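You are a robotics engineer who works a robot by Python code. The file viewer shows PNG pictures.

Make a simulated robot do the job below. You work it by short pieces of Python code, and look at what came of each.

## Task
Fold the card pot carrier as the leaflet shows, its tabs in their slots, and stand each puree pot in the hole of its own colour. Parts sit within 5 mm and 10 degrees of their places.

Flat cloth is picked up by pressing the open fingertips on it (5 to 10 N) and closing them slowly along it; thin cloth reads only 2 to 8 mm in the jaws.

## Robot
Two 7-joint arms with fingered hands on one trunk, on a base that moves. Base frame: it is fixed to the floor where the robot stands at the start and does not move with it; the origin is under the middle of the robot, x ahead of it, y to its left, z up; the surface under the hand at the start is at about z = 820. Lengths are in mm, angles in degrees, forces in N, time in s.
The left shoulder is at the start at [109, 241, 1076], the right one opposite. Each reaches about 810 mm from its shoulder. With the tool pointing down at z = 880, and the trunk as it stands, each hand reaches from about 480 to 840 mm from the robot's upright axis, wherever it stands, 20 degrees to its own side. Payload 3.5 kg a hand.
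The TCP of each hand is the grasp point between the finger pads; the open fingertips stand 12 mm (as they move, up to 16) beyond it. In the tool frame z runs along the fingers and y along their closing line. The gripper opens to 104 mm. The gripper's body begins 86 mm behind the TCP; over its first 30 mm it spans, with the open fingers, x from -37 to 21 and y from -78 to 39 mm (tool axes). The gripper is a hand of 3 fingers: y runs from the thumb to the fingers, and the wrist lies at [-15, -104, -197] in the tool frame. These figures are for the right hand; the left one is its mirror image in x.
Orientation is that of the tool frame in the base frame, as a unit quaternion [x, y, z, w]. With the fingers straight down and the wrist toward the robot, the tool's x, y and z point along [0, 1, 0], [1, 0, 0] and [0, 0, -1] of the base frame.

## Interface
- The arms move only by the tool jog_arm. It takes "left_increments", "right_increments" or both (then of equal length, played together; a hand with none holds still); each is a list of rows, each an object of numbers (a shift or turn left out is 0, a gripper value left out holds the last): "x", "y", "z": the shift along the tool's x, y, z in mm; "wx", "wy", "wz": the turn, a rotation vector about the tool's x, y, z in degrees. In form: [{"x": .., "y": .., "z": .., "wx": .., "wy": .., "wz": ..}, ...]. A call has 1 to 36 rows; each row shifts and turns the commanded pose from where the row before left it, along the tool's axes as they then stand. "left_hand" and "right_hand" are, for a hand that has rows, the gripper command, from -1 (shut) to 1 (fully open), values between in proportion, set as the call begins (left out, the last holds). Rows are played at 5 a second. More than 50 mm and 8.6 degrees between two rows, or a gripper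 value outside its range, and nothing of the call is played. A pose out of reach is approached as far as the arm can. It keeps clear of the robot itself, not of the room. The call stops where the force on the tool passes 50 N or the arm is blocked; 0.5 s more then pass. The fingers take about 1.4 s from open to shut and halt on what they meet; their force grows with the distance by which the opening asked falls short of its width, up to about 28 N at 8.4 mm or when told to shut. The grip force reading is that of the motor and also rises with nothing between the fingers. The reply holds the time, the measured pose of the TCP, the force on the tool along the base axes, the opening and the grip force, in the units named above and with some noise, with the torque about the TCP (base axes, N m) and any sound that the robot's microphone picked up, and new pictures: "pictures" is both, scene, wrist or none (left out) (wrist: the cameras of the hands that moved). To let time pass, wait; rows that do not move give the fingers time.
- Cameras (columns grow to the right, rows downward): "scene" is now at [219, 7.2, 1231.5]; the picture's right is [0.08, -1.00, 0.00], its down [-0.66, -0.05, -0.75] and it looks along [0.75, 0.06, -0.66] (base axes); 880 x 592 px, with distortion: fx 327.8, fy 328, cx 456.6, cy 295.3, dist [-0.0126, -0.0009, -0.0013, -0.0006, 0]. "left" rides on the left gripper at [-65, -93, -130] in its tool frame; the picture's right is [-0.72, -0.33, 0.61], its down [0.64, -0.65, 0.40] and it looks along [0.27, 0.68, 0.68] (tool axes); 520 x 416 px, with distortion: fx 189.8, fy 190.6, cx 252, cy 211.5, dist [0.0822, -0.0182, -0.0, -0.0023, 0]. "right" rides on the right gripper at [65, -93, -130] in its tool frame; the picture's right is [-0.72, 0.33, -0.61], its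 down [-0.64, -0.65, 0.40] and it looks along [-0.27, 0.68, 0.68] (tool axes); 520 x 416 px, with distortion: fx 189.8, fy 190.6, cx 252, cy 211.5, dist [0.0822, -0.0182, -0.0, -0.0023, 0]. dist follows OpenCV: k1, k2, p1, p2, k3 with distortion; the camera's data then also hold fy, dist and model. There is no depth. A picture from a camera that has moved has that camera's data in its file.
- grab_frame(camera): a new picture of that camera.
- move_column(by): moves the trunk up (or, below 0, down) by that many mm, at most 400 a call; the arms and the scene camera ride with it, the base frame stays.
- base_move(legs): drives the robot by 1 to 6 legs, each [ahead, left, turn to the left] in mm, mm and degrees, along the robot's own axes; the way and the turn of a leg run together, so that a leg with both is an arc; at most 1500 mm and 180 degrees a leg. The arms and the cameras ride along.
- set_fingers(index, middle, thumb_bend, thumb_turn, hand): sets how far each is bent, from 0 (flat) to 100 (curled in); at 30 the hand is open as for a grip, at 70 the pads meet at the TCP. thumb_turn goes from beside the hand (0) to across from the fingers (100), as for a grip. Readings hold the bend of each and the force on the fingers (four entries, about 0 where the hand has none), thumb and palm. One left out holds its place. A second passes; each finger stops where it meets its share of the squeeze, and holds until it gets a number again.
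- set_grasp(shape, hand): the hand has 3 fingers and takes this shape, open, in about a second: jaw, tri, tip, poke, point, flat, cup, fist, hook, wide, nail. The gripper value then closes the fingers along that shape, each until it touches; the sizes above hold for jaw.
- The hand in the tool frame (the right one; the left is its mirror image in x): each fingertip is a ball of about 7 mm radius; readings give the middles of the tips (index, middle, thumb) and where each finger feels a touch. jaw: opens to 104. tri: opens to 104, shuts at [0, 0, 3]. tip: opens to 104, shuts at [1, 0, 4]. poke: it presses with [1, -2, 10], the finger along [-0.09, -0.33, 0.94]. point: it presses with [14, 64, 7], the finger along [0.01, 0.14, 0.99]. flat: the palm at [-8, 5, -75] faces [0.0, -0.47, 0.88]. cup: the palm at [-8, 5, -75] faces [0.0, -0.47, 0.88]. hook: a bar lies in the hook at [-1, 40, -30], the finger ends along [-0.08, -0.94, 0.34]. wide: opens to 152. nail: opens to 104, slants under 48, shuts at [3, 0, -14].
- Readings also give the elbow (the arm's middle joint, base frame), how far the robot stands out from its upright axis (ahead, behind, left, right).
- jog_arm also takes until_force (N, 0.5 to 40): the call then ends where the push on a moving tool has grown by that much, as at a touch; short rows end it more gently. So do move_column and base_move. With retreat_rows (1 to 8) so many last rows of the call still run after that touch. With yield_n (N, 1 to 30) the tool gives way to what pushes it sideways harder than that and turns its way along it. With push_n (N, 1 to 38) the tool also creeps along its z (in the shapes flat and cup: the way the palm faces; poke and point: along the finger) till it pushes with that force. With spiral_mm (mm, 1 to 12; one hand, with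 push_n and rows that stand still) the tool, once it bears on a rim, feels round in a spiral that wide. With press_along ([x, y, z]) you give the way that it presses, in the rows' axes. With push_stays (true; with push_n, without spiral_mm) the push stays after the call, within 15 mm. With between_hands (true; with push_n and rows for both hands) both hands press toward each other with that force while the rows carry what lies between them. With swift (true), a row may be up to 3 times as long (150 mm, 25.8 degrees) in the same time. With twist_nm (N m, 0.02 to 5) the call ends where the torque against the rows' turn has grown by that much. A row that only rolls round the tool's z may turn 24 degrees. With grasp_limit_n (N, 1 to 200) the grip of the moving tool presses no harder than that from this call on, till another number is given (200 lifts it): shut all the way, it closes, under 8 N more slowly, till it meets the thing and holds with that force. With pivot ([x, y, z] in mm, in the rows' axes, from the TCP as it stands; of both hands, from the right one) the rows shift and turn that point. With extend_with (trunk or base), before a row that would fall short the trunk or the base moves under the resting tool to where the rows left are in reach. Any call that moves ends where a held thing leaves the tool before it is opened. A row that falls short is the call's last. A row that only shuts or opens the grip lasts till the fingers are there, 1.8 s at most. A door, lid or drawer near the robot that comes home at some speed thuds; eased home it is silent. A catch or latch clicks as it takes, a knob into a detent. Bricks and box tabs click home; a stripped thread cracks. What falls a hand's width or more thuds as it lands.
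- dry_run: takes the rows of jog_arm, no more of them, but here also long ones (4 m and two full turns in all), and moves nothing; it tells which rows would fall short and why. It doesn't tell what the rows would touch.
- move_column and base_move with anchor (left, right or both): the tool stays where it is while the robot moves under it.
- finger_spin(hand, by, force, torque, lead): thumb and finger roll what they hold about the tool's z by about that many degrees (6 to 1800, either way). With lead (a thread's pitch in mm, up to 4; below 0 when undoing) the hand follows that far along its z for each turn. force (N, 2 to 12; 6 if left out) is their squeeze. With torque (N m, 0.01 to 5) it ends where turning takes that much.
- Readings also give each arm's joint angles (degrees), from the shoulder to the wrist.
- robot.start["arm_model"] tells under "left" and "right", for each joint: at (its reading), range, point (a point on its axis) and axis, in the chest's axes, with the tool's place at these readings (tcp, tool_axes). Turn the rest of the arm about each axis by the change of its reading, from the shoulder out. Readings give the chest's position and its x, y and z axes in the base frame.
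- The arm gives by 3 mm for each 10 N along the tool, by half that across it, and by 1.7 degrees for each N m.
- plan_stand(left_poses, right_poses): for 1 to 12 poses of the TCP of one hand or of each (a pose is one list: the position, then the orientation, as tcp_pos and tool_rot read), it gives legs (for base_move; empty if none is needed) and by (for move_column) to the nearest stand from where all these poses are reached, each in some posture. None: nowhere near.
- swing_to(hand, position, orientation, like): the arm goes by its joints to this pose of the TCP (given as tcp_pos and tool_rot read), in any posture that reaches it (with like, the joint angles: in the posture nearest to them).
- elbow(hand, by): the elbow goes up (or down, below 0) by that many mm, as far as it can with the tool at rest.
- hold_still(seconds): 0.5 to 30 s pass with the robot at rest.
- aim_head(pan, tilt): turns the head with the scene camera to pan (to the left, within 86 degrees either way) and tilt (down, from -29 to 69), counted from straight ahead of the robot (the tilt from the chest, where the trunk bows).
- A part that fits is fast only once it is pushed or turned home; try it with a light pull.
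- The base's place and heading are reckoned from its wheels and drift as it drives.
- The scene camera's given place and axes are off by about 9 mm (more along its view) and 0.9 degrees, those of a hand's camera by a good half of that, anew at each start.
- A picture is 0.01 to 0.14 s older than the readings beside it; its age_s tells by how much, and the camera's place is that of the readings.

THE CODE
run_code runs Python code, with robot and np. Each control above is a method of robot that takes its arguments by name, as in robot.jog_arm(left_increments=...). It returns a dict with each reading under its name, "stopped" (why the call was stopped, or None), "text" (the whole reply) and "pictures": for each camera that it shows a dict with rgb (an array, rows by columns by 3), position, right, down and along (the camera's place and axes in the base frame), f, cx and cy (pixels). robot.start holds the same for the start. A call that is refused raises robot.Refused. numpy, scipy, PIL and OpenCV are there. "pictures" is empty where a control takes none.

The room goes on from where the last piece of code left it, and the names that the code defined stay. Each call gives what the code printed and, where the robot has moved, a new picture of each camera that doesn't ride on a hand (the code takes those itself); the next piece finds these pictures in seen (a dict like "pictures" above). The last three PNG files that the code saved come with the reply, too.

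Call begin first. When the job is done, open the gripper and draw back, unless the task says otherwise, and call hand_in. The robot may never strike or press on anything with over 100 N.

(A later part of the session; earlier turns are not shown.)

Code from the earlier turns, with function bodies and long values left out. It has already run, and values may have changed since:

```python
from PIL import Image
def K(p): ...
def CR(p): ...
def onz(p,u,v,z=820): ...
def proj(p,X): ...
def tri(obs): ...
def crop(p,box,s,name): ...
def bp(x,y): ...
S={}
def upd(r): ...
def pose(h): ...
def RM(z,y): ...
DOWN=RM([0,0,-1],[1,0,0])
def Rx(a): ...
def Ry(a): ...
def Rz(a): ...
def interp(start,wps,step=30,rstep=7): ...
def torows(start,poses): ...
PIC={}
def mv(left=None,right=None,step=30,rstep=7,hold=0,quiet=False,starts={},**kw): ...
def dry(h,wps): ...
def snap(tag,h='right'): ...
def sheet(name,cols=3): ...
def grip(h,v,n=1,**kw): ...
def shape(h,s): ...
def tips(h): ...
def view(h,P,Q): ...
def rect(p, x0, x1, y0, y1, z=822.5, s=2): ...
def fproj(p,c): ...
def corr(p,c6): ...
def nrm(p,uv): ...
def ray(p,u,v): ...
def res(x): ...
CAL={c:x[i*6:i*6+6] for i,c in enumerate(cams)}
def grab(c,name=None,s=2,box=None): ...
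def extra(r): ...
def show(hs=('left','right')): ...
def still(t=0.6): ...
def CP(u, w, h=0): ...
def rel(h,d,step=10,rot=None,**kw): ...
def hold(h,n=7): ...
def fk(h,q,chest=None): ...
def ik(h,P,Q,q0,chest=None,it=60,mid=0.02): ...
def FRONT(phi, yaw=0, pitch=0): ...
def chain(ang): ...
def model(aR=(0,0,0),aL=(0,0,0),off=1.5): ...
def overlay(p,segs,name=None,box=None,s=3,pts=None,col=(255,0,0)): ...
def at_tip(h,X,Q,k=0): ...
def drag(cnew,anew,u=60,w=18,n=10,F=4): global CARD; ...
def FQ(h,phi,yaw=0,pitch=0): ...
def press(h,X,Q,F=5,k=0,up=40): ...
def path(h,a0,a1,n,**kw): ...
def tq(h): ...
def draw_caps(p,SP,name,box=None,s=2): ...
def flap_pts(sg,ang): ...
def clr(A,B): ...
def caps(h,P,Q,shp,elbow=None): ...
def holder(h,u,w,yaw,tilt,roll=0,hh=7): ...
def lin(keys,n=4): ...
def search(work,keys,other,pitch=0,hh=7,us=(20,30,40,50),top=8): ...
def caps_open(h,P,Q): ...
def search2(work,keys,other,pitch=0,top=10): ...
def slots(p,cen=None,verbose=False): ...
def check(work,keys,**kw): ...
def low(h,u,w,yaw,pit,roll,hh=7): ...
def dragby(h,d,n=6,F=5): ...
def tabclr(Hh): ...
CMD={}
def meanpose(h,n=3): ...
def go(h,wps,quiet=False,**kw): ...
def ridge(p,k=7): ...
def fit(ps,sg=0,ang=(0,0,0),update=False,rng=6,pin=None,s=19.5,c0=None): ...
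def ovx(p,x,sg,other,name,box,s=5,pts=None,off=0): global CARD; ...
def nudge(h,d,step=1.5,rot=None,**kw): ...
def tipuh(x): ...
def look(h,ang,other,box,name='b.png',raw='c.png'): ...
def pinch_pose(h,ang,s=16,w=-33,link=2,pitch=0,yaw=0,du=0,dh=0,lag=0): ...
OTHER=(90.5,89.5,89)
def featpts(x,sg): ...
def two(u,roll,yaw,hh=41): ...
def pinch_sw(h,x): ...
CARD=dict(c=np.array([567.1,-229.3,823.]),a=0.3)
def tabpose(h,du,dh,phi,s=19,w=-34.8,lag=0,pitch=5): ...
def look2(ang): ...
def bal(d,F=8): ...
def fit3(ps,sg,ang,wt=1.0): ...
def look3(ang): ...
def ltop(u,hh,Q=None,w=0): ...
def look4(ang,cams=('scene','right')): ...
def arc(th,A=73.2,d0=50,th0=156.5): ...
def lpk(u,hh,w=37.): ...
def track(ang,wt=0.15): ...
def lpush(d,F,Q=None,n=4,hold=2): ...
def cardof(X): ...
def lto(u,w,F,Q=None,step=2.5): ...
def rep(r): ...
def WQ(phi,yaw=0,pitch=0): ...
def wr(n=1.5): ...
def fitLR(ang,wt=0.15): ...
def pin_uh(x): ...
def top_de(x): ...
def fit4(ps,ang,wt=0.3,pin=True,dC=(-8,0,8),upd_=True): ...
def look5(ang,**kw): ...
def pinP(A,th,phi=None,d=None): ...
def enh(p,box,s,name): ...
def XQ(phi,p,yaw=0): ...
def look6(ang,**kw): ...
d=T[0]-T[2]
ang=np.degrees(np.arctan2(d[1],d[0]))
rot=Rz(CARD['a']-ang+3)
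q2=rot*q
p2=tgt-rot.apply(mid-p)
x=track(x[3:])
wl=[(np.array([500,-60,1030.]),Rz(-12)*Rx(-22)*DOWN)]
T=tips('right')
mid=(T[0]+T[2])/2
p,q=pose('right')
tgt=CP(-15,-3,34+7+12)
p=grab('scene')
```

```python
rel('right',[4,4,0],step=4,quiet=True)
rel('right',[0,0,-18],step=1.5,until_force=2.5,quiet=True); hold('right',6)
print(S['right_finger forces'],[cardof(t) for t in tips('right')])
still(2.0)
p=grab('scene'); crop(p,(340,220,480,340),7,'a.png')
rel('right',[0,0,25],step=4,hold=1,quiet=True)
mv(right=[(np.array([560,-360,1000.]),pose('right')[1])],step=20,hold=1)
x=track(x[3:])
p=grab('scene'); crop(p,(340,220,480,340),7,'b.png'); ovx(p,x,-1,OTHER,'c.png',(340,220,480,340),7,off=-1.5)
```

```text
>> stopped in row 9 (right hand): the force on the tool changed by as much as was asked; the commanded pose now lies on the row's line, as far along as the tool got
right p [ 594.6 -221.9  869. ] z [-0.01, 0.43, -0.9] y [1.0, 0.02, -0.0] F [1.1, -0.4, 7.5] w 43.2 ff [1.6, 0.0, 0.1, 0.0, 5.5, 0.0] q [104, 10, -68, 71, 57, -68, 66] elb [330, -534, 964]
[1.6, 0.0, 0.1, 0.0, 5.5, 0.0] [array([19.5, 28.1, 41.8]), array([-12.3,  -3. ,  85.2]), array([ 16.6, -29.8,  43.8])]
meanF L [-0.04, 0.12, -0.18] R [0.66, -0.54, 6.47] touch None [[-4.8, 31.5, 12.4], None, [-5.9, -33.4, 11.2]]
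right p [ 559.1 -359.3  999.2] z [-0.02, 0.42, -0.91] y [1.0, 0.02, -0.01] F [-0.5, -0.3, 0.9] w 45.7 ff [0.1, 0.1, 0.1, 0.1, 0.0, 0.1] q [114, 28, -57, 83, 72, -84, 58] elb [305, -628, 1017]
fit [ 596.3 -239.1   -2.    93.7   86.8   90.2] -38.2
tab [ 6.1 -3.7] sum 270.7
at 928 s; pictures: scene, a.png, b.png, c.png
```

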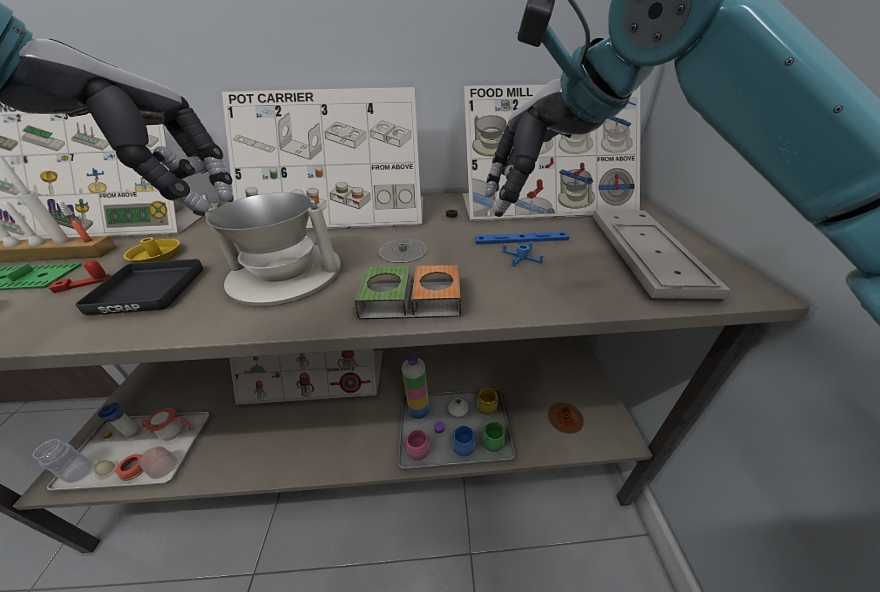

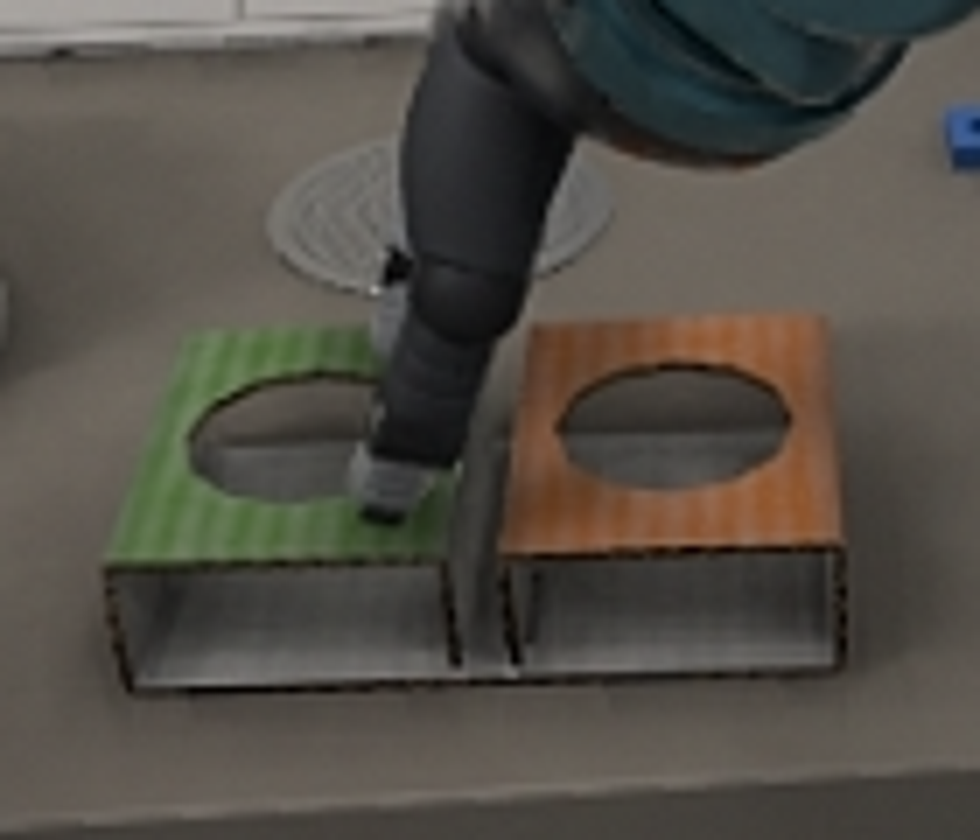

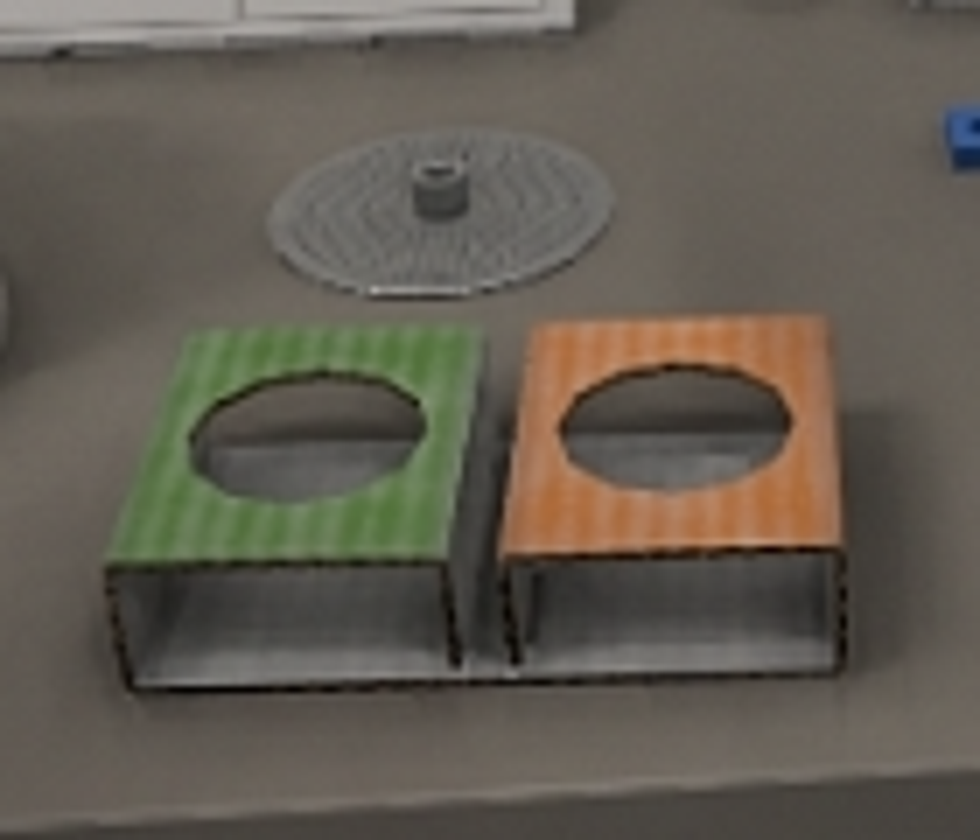

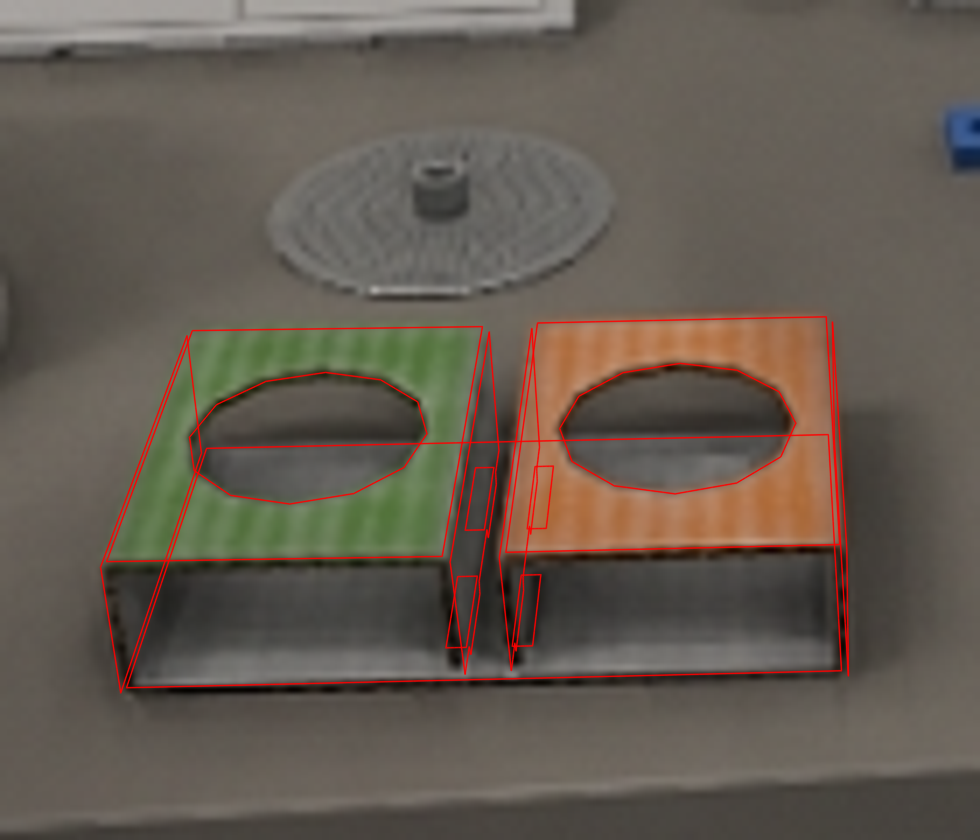

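```python
CARD0=dict(c=CARD['c'].copy(),a=CARD['a']); PIC_carrier=PIC['scene']
r=upd(robot.move_column(by=80)); extra(r); CMD.clear(); show()
print(S['chest position'],S['trunk travel left (down, up)'],S['stands out'],S['robot x, y, heading'])
r=upd(robot.aim_head(pan=50,tilt=35))
p=grab('scene','a.png',1.5)
```

```text
left p [ 501.   -62.9 1110. ] z [-0.08, -0.37, -0.93] y [0.98, -0.21, -0.0] F [-0.1, -0.8, 0.3] w 18.3 ff [0.0, 0.0, 0.1, 0.1, 0.0, 0.0] q [100, 32, -31, 80, 72, -102, 31] elb [256, 120, 1070]
right p [ 562.1 -360.5 1078.4] z [-0.02, 0.42, -0.91] y [1.0, 0.02, -0.02] F [0.1, -0.8, 0.2] w 45.7 ff [0.0, 0.0, 0.0, 0.0, 0.1, 0.0] q [100, 16, -37, 72, 55, -93, 46] elb [291, -578, 1066]
[-23.8, -272.3, 1073.4] [-168.0, 586.0] [732.0, 240.0, 464.0, 381.0] [-114.8, -274.1, 0.1]
at 931 s; pictures: scene, a.png
```

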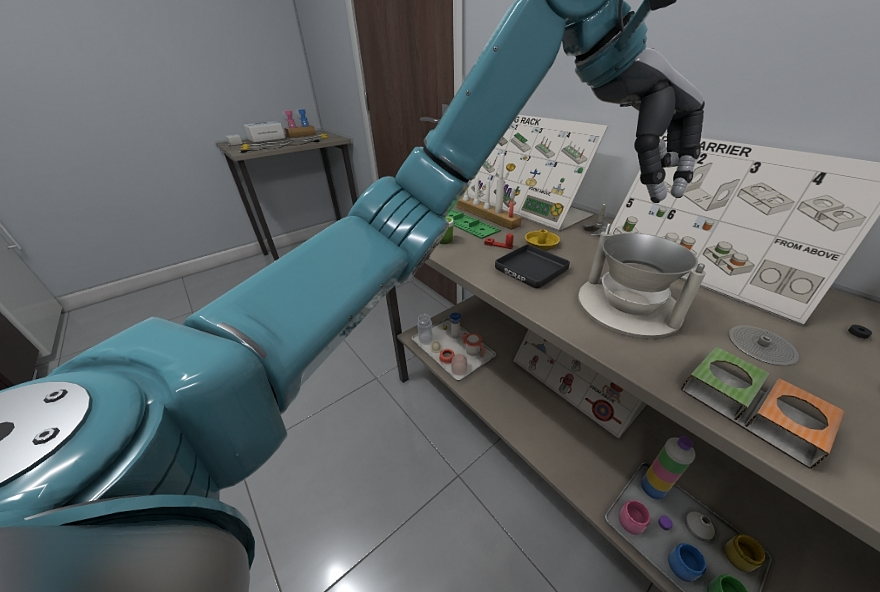

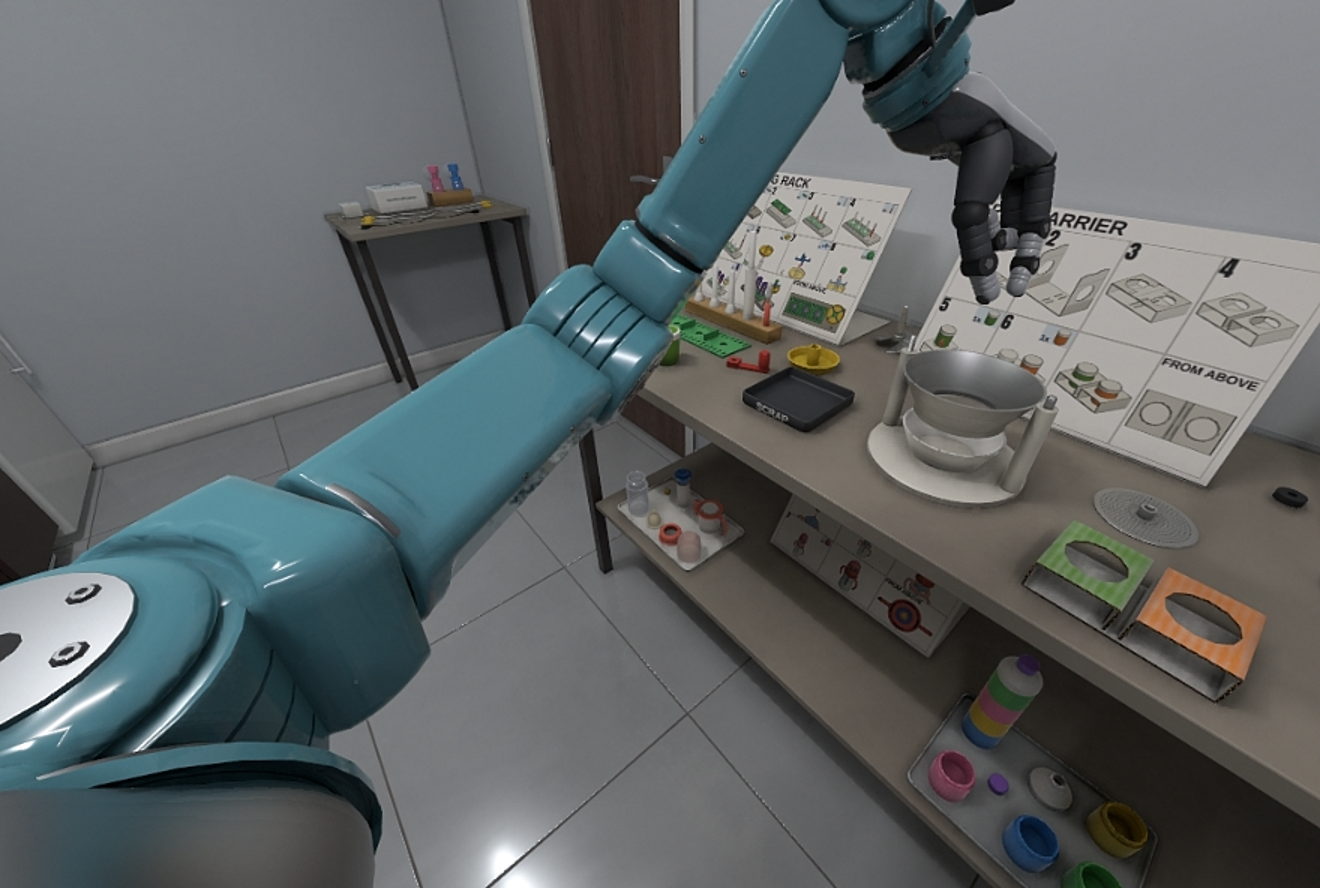

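```python
r=upd(robot.aim_head(pan=0,tilt=38))
wl=[(np.array([490,-40,1040.]),Rz(-10)*Rx(-15)*DOWN)]
wr_=[(np.array([490,-490,1040.]),Rz(10)*Rx(15)*DOWN)]
a=dry('left',wl); b=dry('right',wr_)
if 'every row' in a['text'] and 'every row' in b['text']:
    mv(left=wl,right=wr_,step=25,hold=1)
    shape('left','jaw'); shape('right','jaw'); show()
print(S['stands out'])
```

```text
every row is in reach
left fingertips at the last pose, as now bent (base frame): [[504.0, -45.0, 1037.0], [488.0, -21.0, 1084.0], [472.0, -39.0, 1038.0]]
every row is in reach
right fingertips at the last pose, as now bent (base frame): [[517.0, -485.0, 1035.0], [488.0, -512.0, 1081.0], [458.0, -495.0, 1035.0]]
left p [ 488.4  -40.9 1042.6] z [-0.05, -0.26, -0.97] y [0.98, -0.18, -0.0] F [-0.8, -0.2, 0.0] w 18.3 ff [0.0, 0.1, 0.1, 0.0, 0.1, 0.1] q [89, 39, -32, 93, 68, -99, 32] elb [233, 148, 1027]
right p [ 489.  -492.9 1039.4] z [-0.04, 0.26, -0.97] y [0.99, 0.17, 0.01] F [-0.7, -0.6, 0.5] w 45.7 ff [0.0, 0.0, 0.0, 0.1, 0.1, 0.1] q [88, 37, -30, 95, 65, -100, 33] elb [240, -681, 1020]
left p [ 488.5  -40.9 1042.6] z [-0.05, -0.26, -0.97] y [0.98, -0.18, -0.0] F [0.2, 0.2, 0.7] w 104.3 ff [0.1, 0.0, 0.0, 0.1, 0.1, 0.0] q [89, 39, -32, 93, 68, -99, 32] elb [233, 148, 1027]
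right p [ 489.1 -492.7 1039.4] z [-0.04, 0.26, -0.97] y [0.99, 0.17, 0.01] F [-0.2, -0.2, 0.3] w 97.1 ff [0.1, 0.1, 0.0, 0.0, 0.0, 0.0] q [88, 37, -30, 95, 65, -100, 33] elb [240, -681, 1020]
[687.0, 240.0, 495.0, 487.0]
at 937 s; pictures: scene
```

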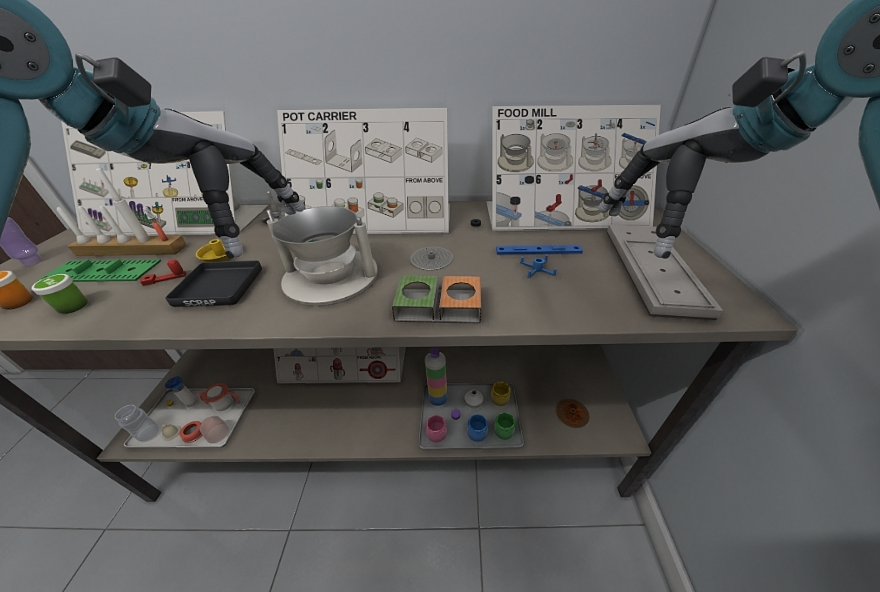

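```python
r=upd(robot.base_move(legs=[[0,600,0]])); extra(r); CMD.clear()
print(r['stopped'],S['robot x, y, heading'])
r=upd(robot.aim_head(pan=15,tilt=38))
p=grab('scene','a.png',1.5)
crop(p,(250,200,520,360),4,'b.png')
```

```text
None [-119.7, 353.8, 0.1]
at 942 s; pictures: scene, a.png, b.png
```

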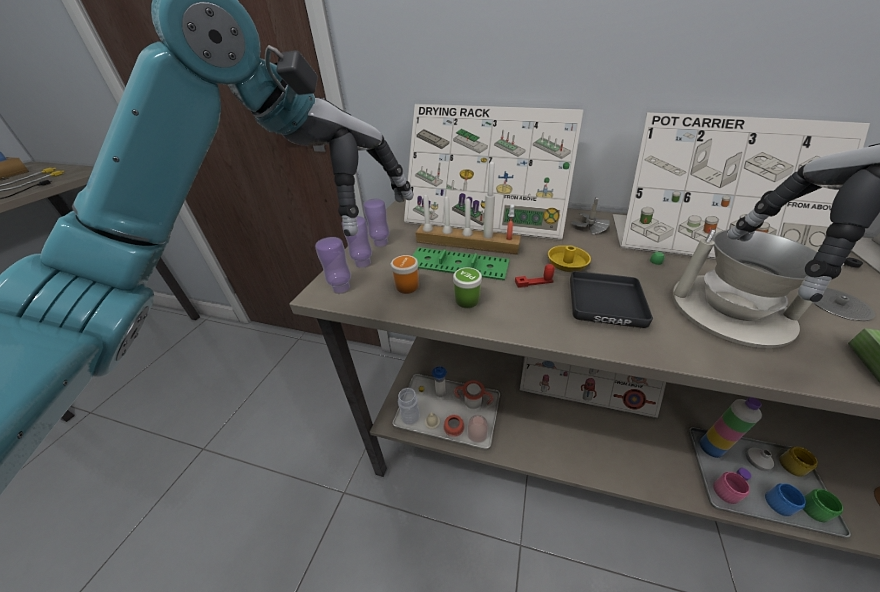

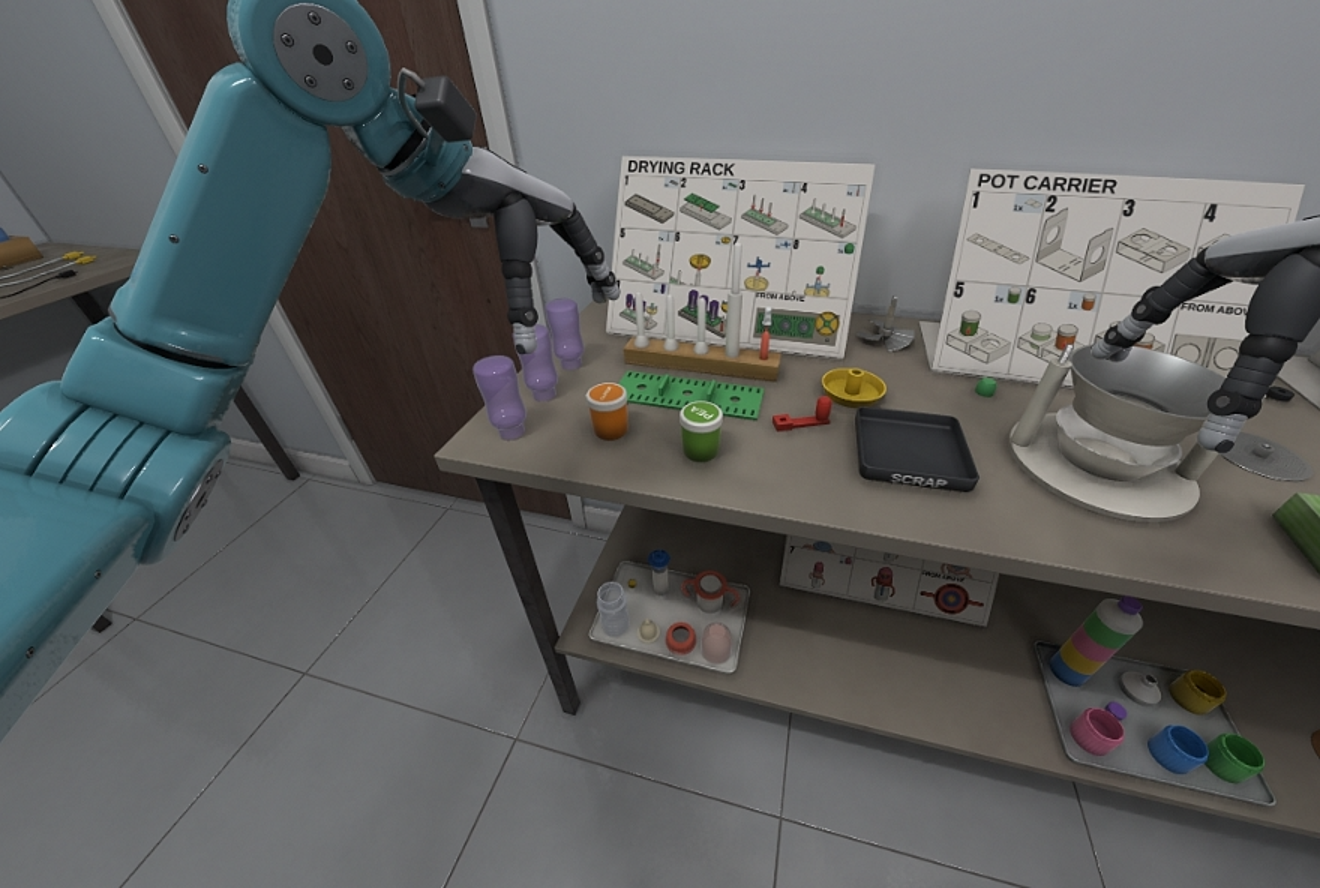

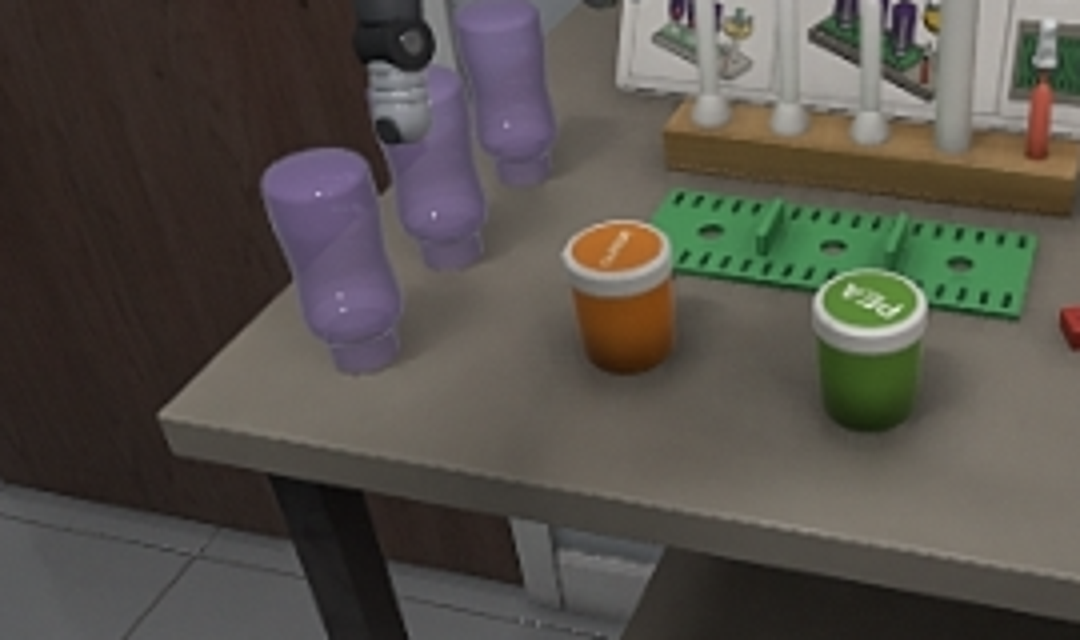

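```python
print(CAL)
ps=PIC['scene']; crop(ps,(380,245,500,315),9,'a.png')
pl=grab('left','b.png',2); pr=grab('right','c.png',2)
```

```text
{'right': array([-1. ,  3.1, -0. ,  0.3,  0.3,  0.4]), 'left': array([ 4.1,  5. , -9.8, -0.4,  0.3, -0.1]), 'scene': array([ 9.3,  0.5, 12.8,  0.1,  0.6, -0.2])}
at 942 s; pictures: a.png, b.png, c.png
```

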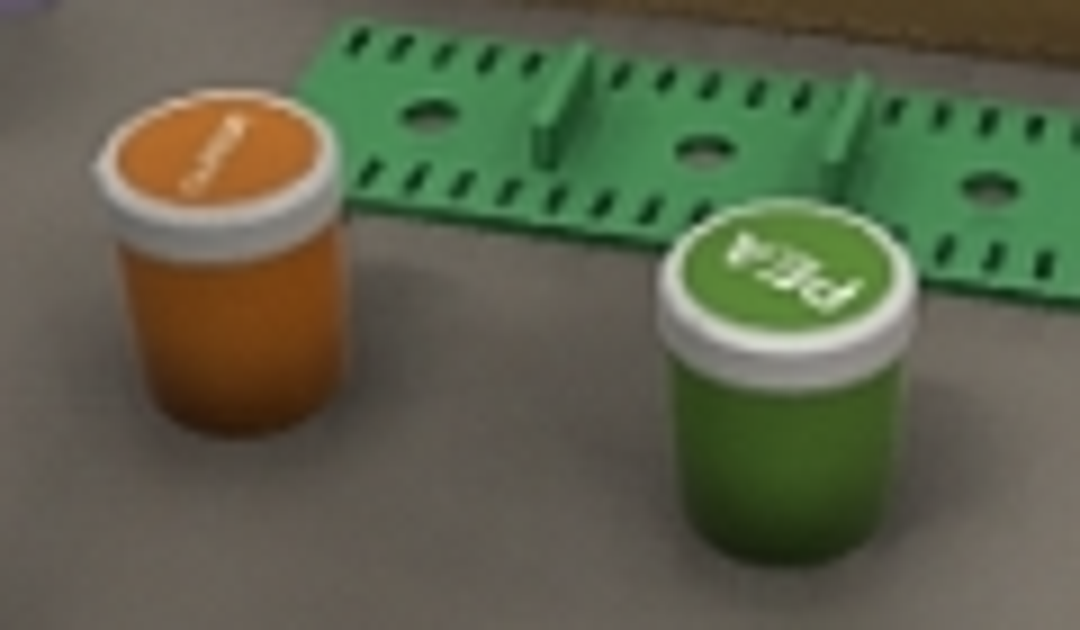

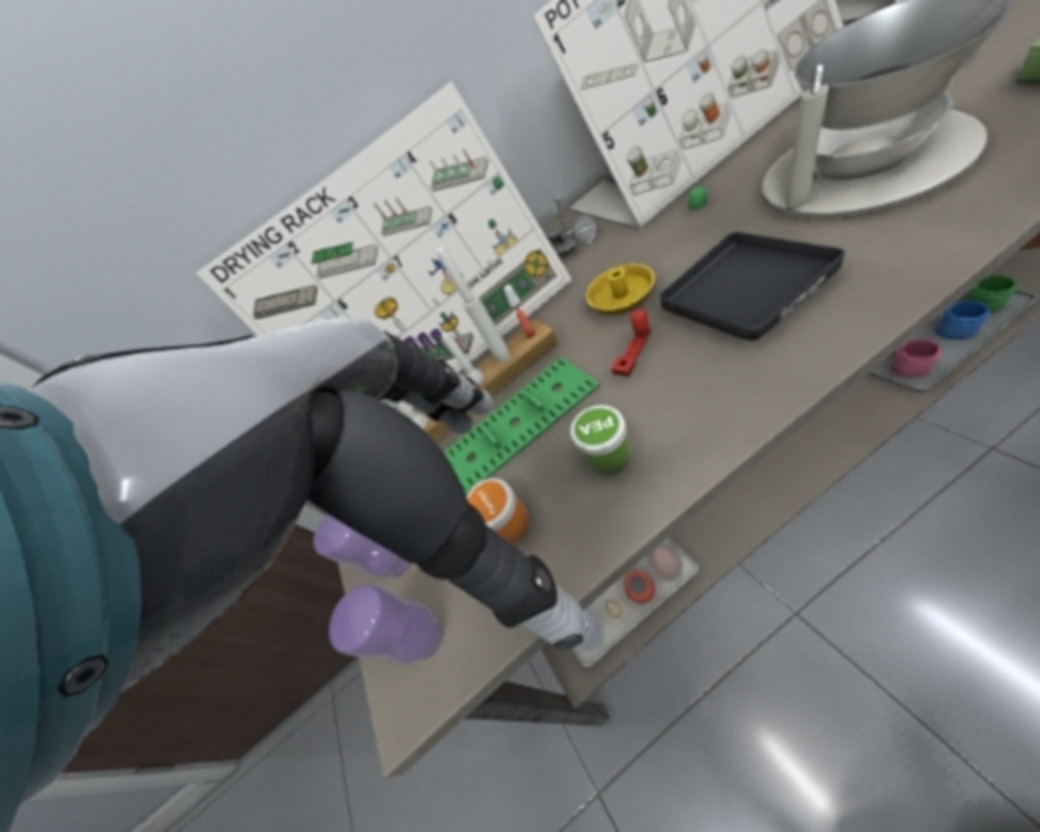

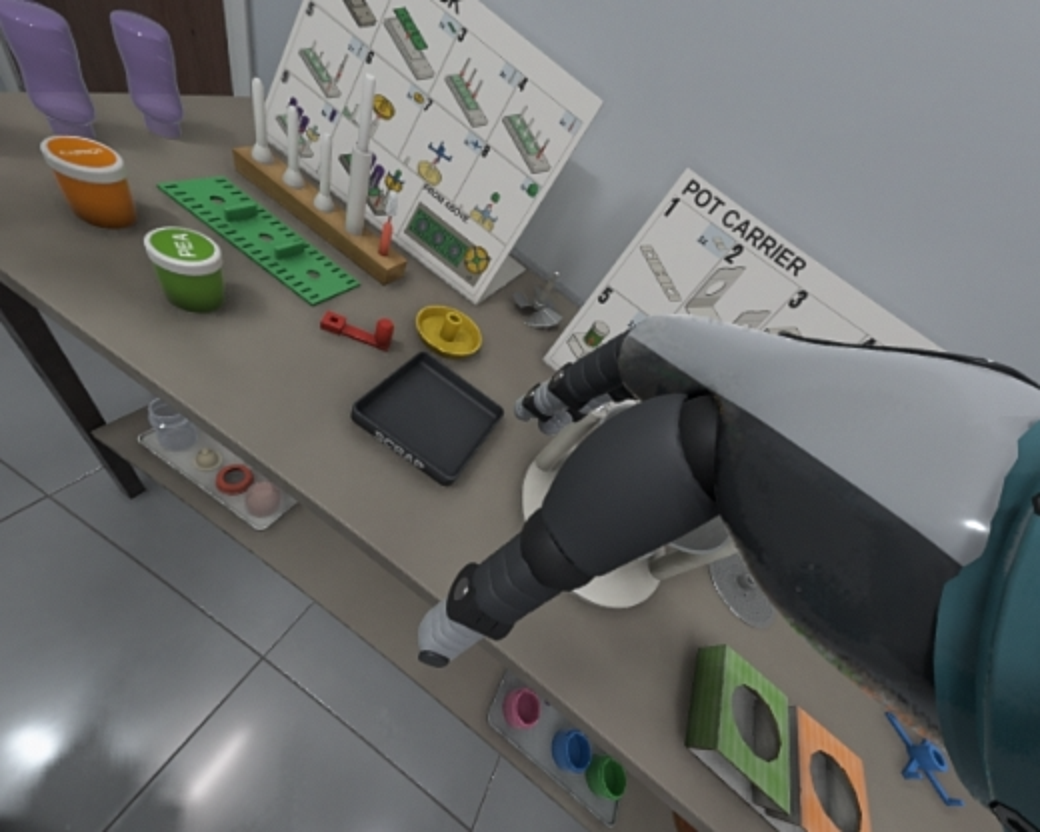

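```python
G,e=tri([(ps,466.9,275.7),(pl,299.2,213.5),(pr,91,122)]);print('green',G,e)
O,e=tri([(ps,403.9,261.4),(pr,40,76)]);print('orange',O,e)
G2,e=tri([(ps,466.9,275.7),(pl,299.2,213.5)]);print('green s+l',G2,e)
def circ(c,r,z,n=48):
    t=np.linspace(0,2*np.pi,n);return np.stack([c[0]+r*np.cos(t),c[1]+r*np.sin(t),np.full(n,z)],1)
from PIL import ImageDraw
def ovl(p,lines,box,s,name,col=(255,0,0)):
    im=Image.fromarray(p['rgb']).crop(box); im=im.resize((int(im.width*s),int(im.height*s)),Image.BICUBIC); d=ImageDraw.Draw(im)
    for L in lines:
        uv=(proj(p,L)+0.5-np.array(box[:2]))*s
        d.line([tuple(v) for v in uv],fill=col,width=1)
    im.save(name)
def potlines(c,H=60,rl=25,rb=22.5,hl=11,z0=820):
    return [circ(c,rl,z0+H),circ(c,rl,z0+H-hl),circ(c,rb,z0)]
H=G[2]-820
L=potlines(G,H)+potlines(O,H)
ovl(ps,L,(380,245,500,315),9,'a.png'); ovl(pl,L,(220,185,340,285),8,'b.png'); ovl(pr,L,(10,55,130,165),8,'c.png')
```

```text
green [591.8 487.8 882. ] [np.float64(0.21683656893114509), np.float64(1.1735249328602473), np.float64(1.3659726902401976)]
orange [603.6 615.4 883.4] [np.float64(0.9293379688818738), np.float64(0.9290458180335316)]
green s+l [590.3 487.7 882.5] [np.float64(0.308893014067263), np.float64(0.3087824178687666)]
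at 942 s; pictures: a.png, b.png, c.png
```

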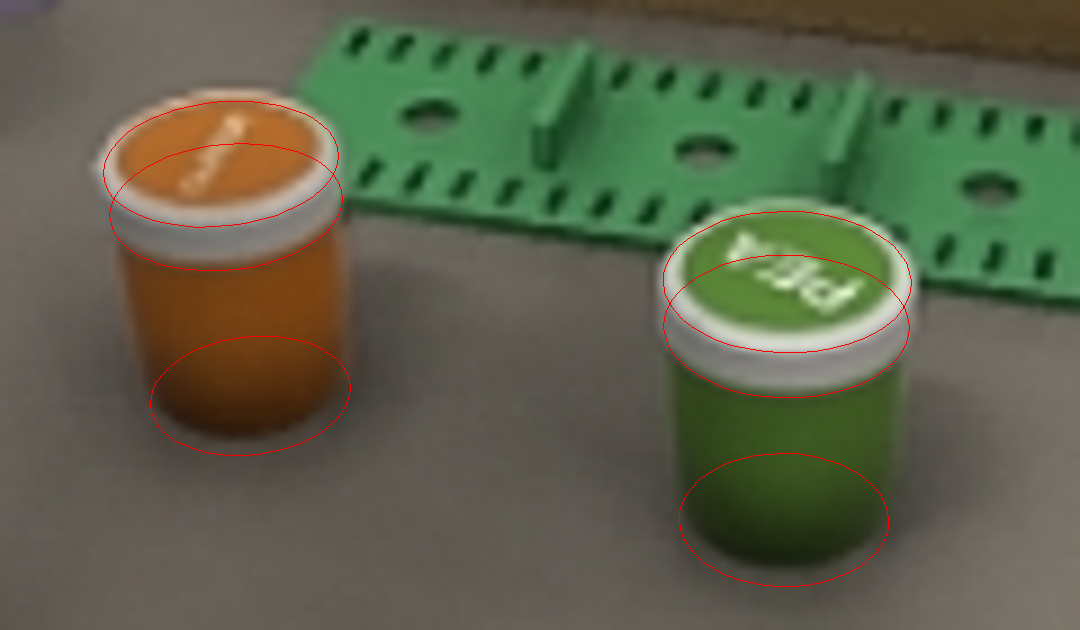

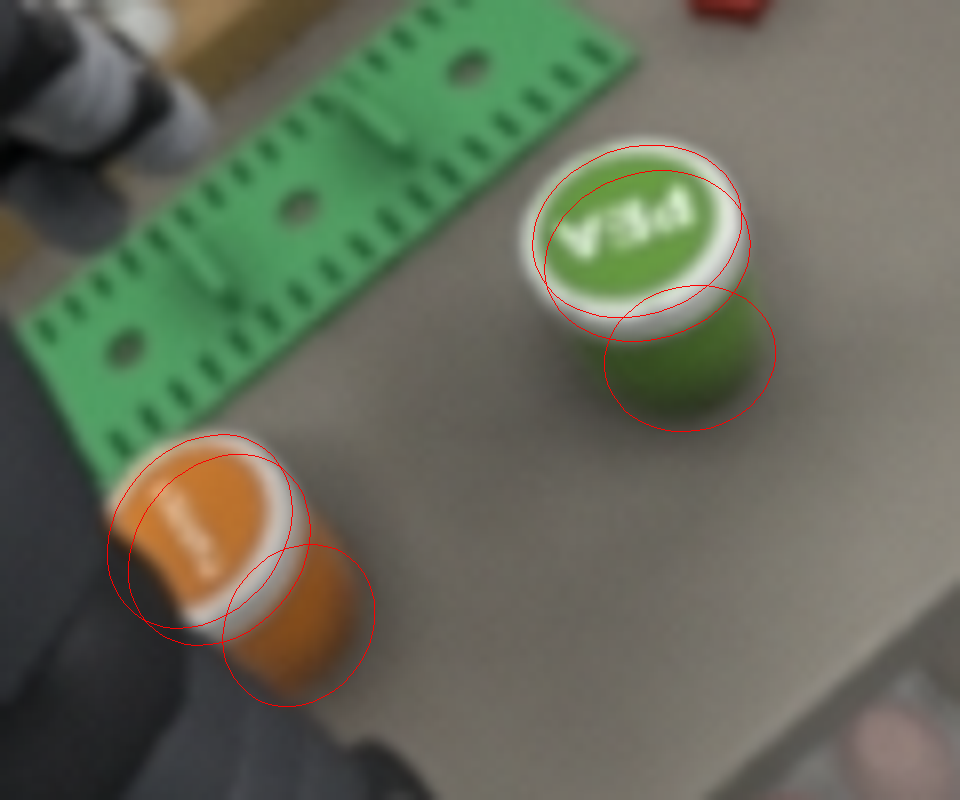

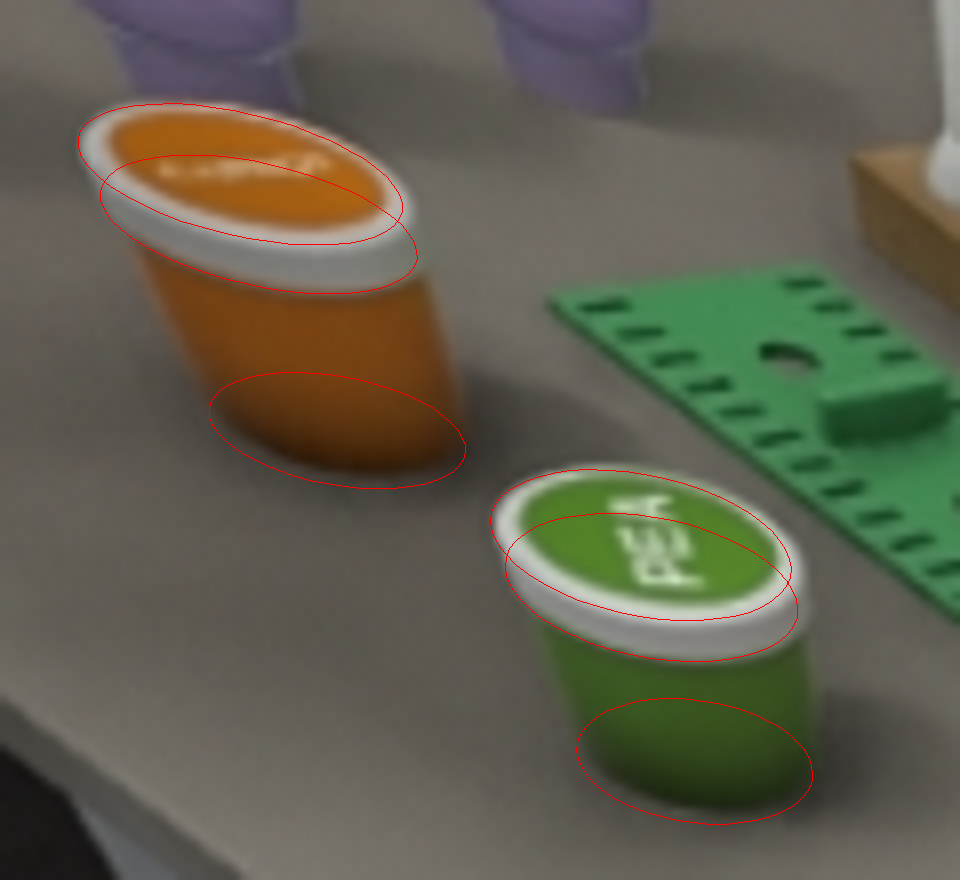

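```python
QL=Rz(-12)*DOWN
grip('left',78/52-1,n=4,grasp_limit_n=12)
p,q=pose('left'); Tt=[q.inv().apply(t-p) for t in tips('left')]; print('tips tool',np.round(Tt,1),S['left_width'])
off=QL.apply([2.5,0,0])
wl=[(np.array([G[0],G[1],990.])-off,QL),(np.array([G[0],G[1],930.])-off,QL)]
a=dry('left',wl+[(np.array([G[0],G[1],878.])-off,QL)])
if 'every row' in a['text']:
    go('left',wl,step=20,hold=2)
    ps=grab('scene');pl=grab('left');pr=grab('right')
    L=potlines(G,62.5,26,24)
    ovl(ps,L,(400,180,540,320),7,'a.png'); ovl(pl,L,(180,150,380,350),5,'b.png'); ovl(pr,L,(10,30,170,190),6,'c.png')
```

```text
tips tool [[ -5.6  46.1   3.7]
 [ 10.4  46.6   4.8]
 [  0.2 -47.    1.9]] 79.4
every row is in reach
left fingertips at the last pose, as now bent (base frame): [[634.0, 468.0, 874.0], [638.0, 485.0, 874.0], [544.0, 493.0, 875.0]]
left p [591.6 485.4 930.4] z [-0.0, -0.0, -1.0] y [0.98, -0.2, 0.0] F [0.2, -0.3, 0.0] w 79.4 ff [0.0, 0.0, 0.0, 0.0, 0.1, 0.1] q [91, 18, -50, 70, 46, -84, 25] elb [281, 667, 1016]
   err [0.3 0.1 0.4]
at 948 s; pictures: scene, a.png, b.png, c.png
```

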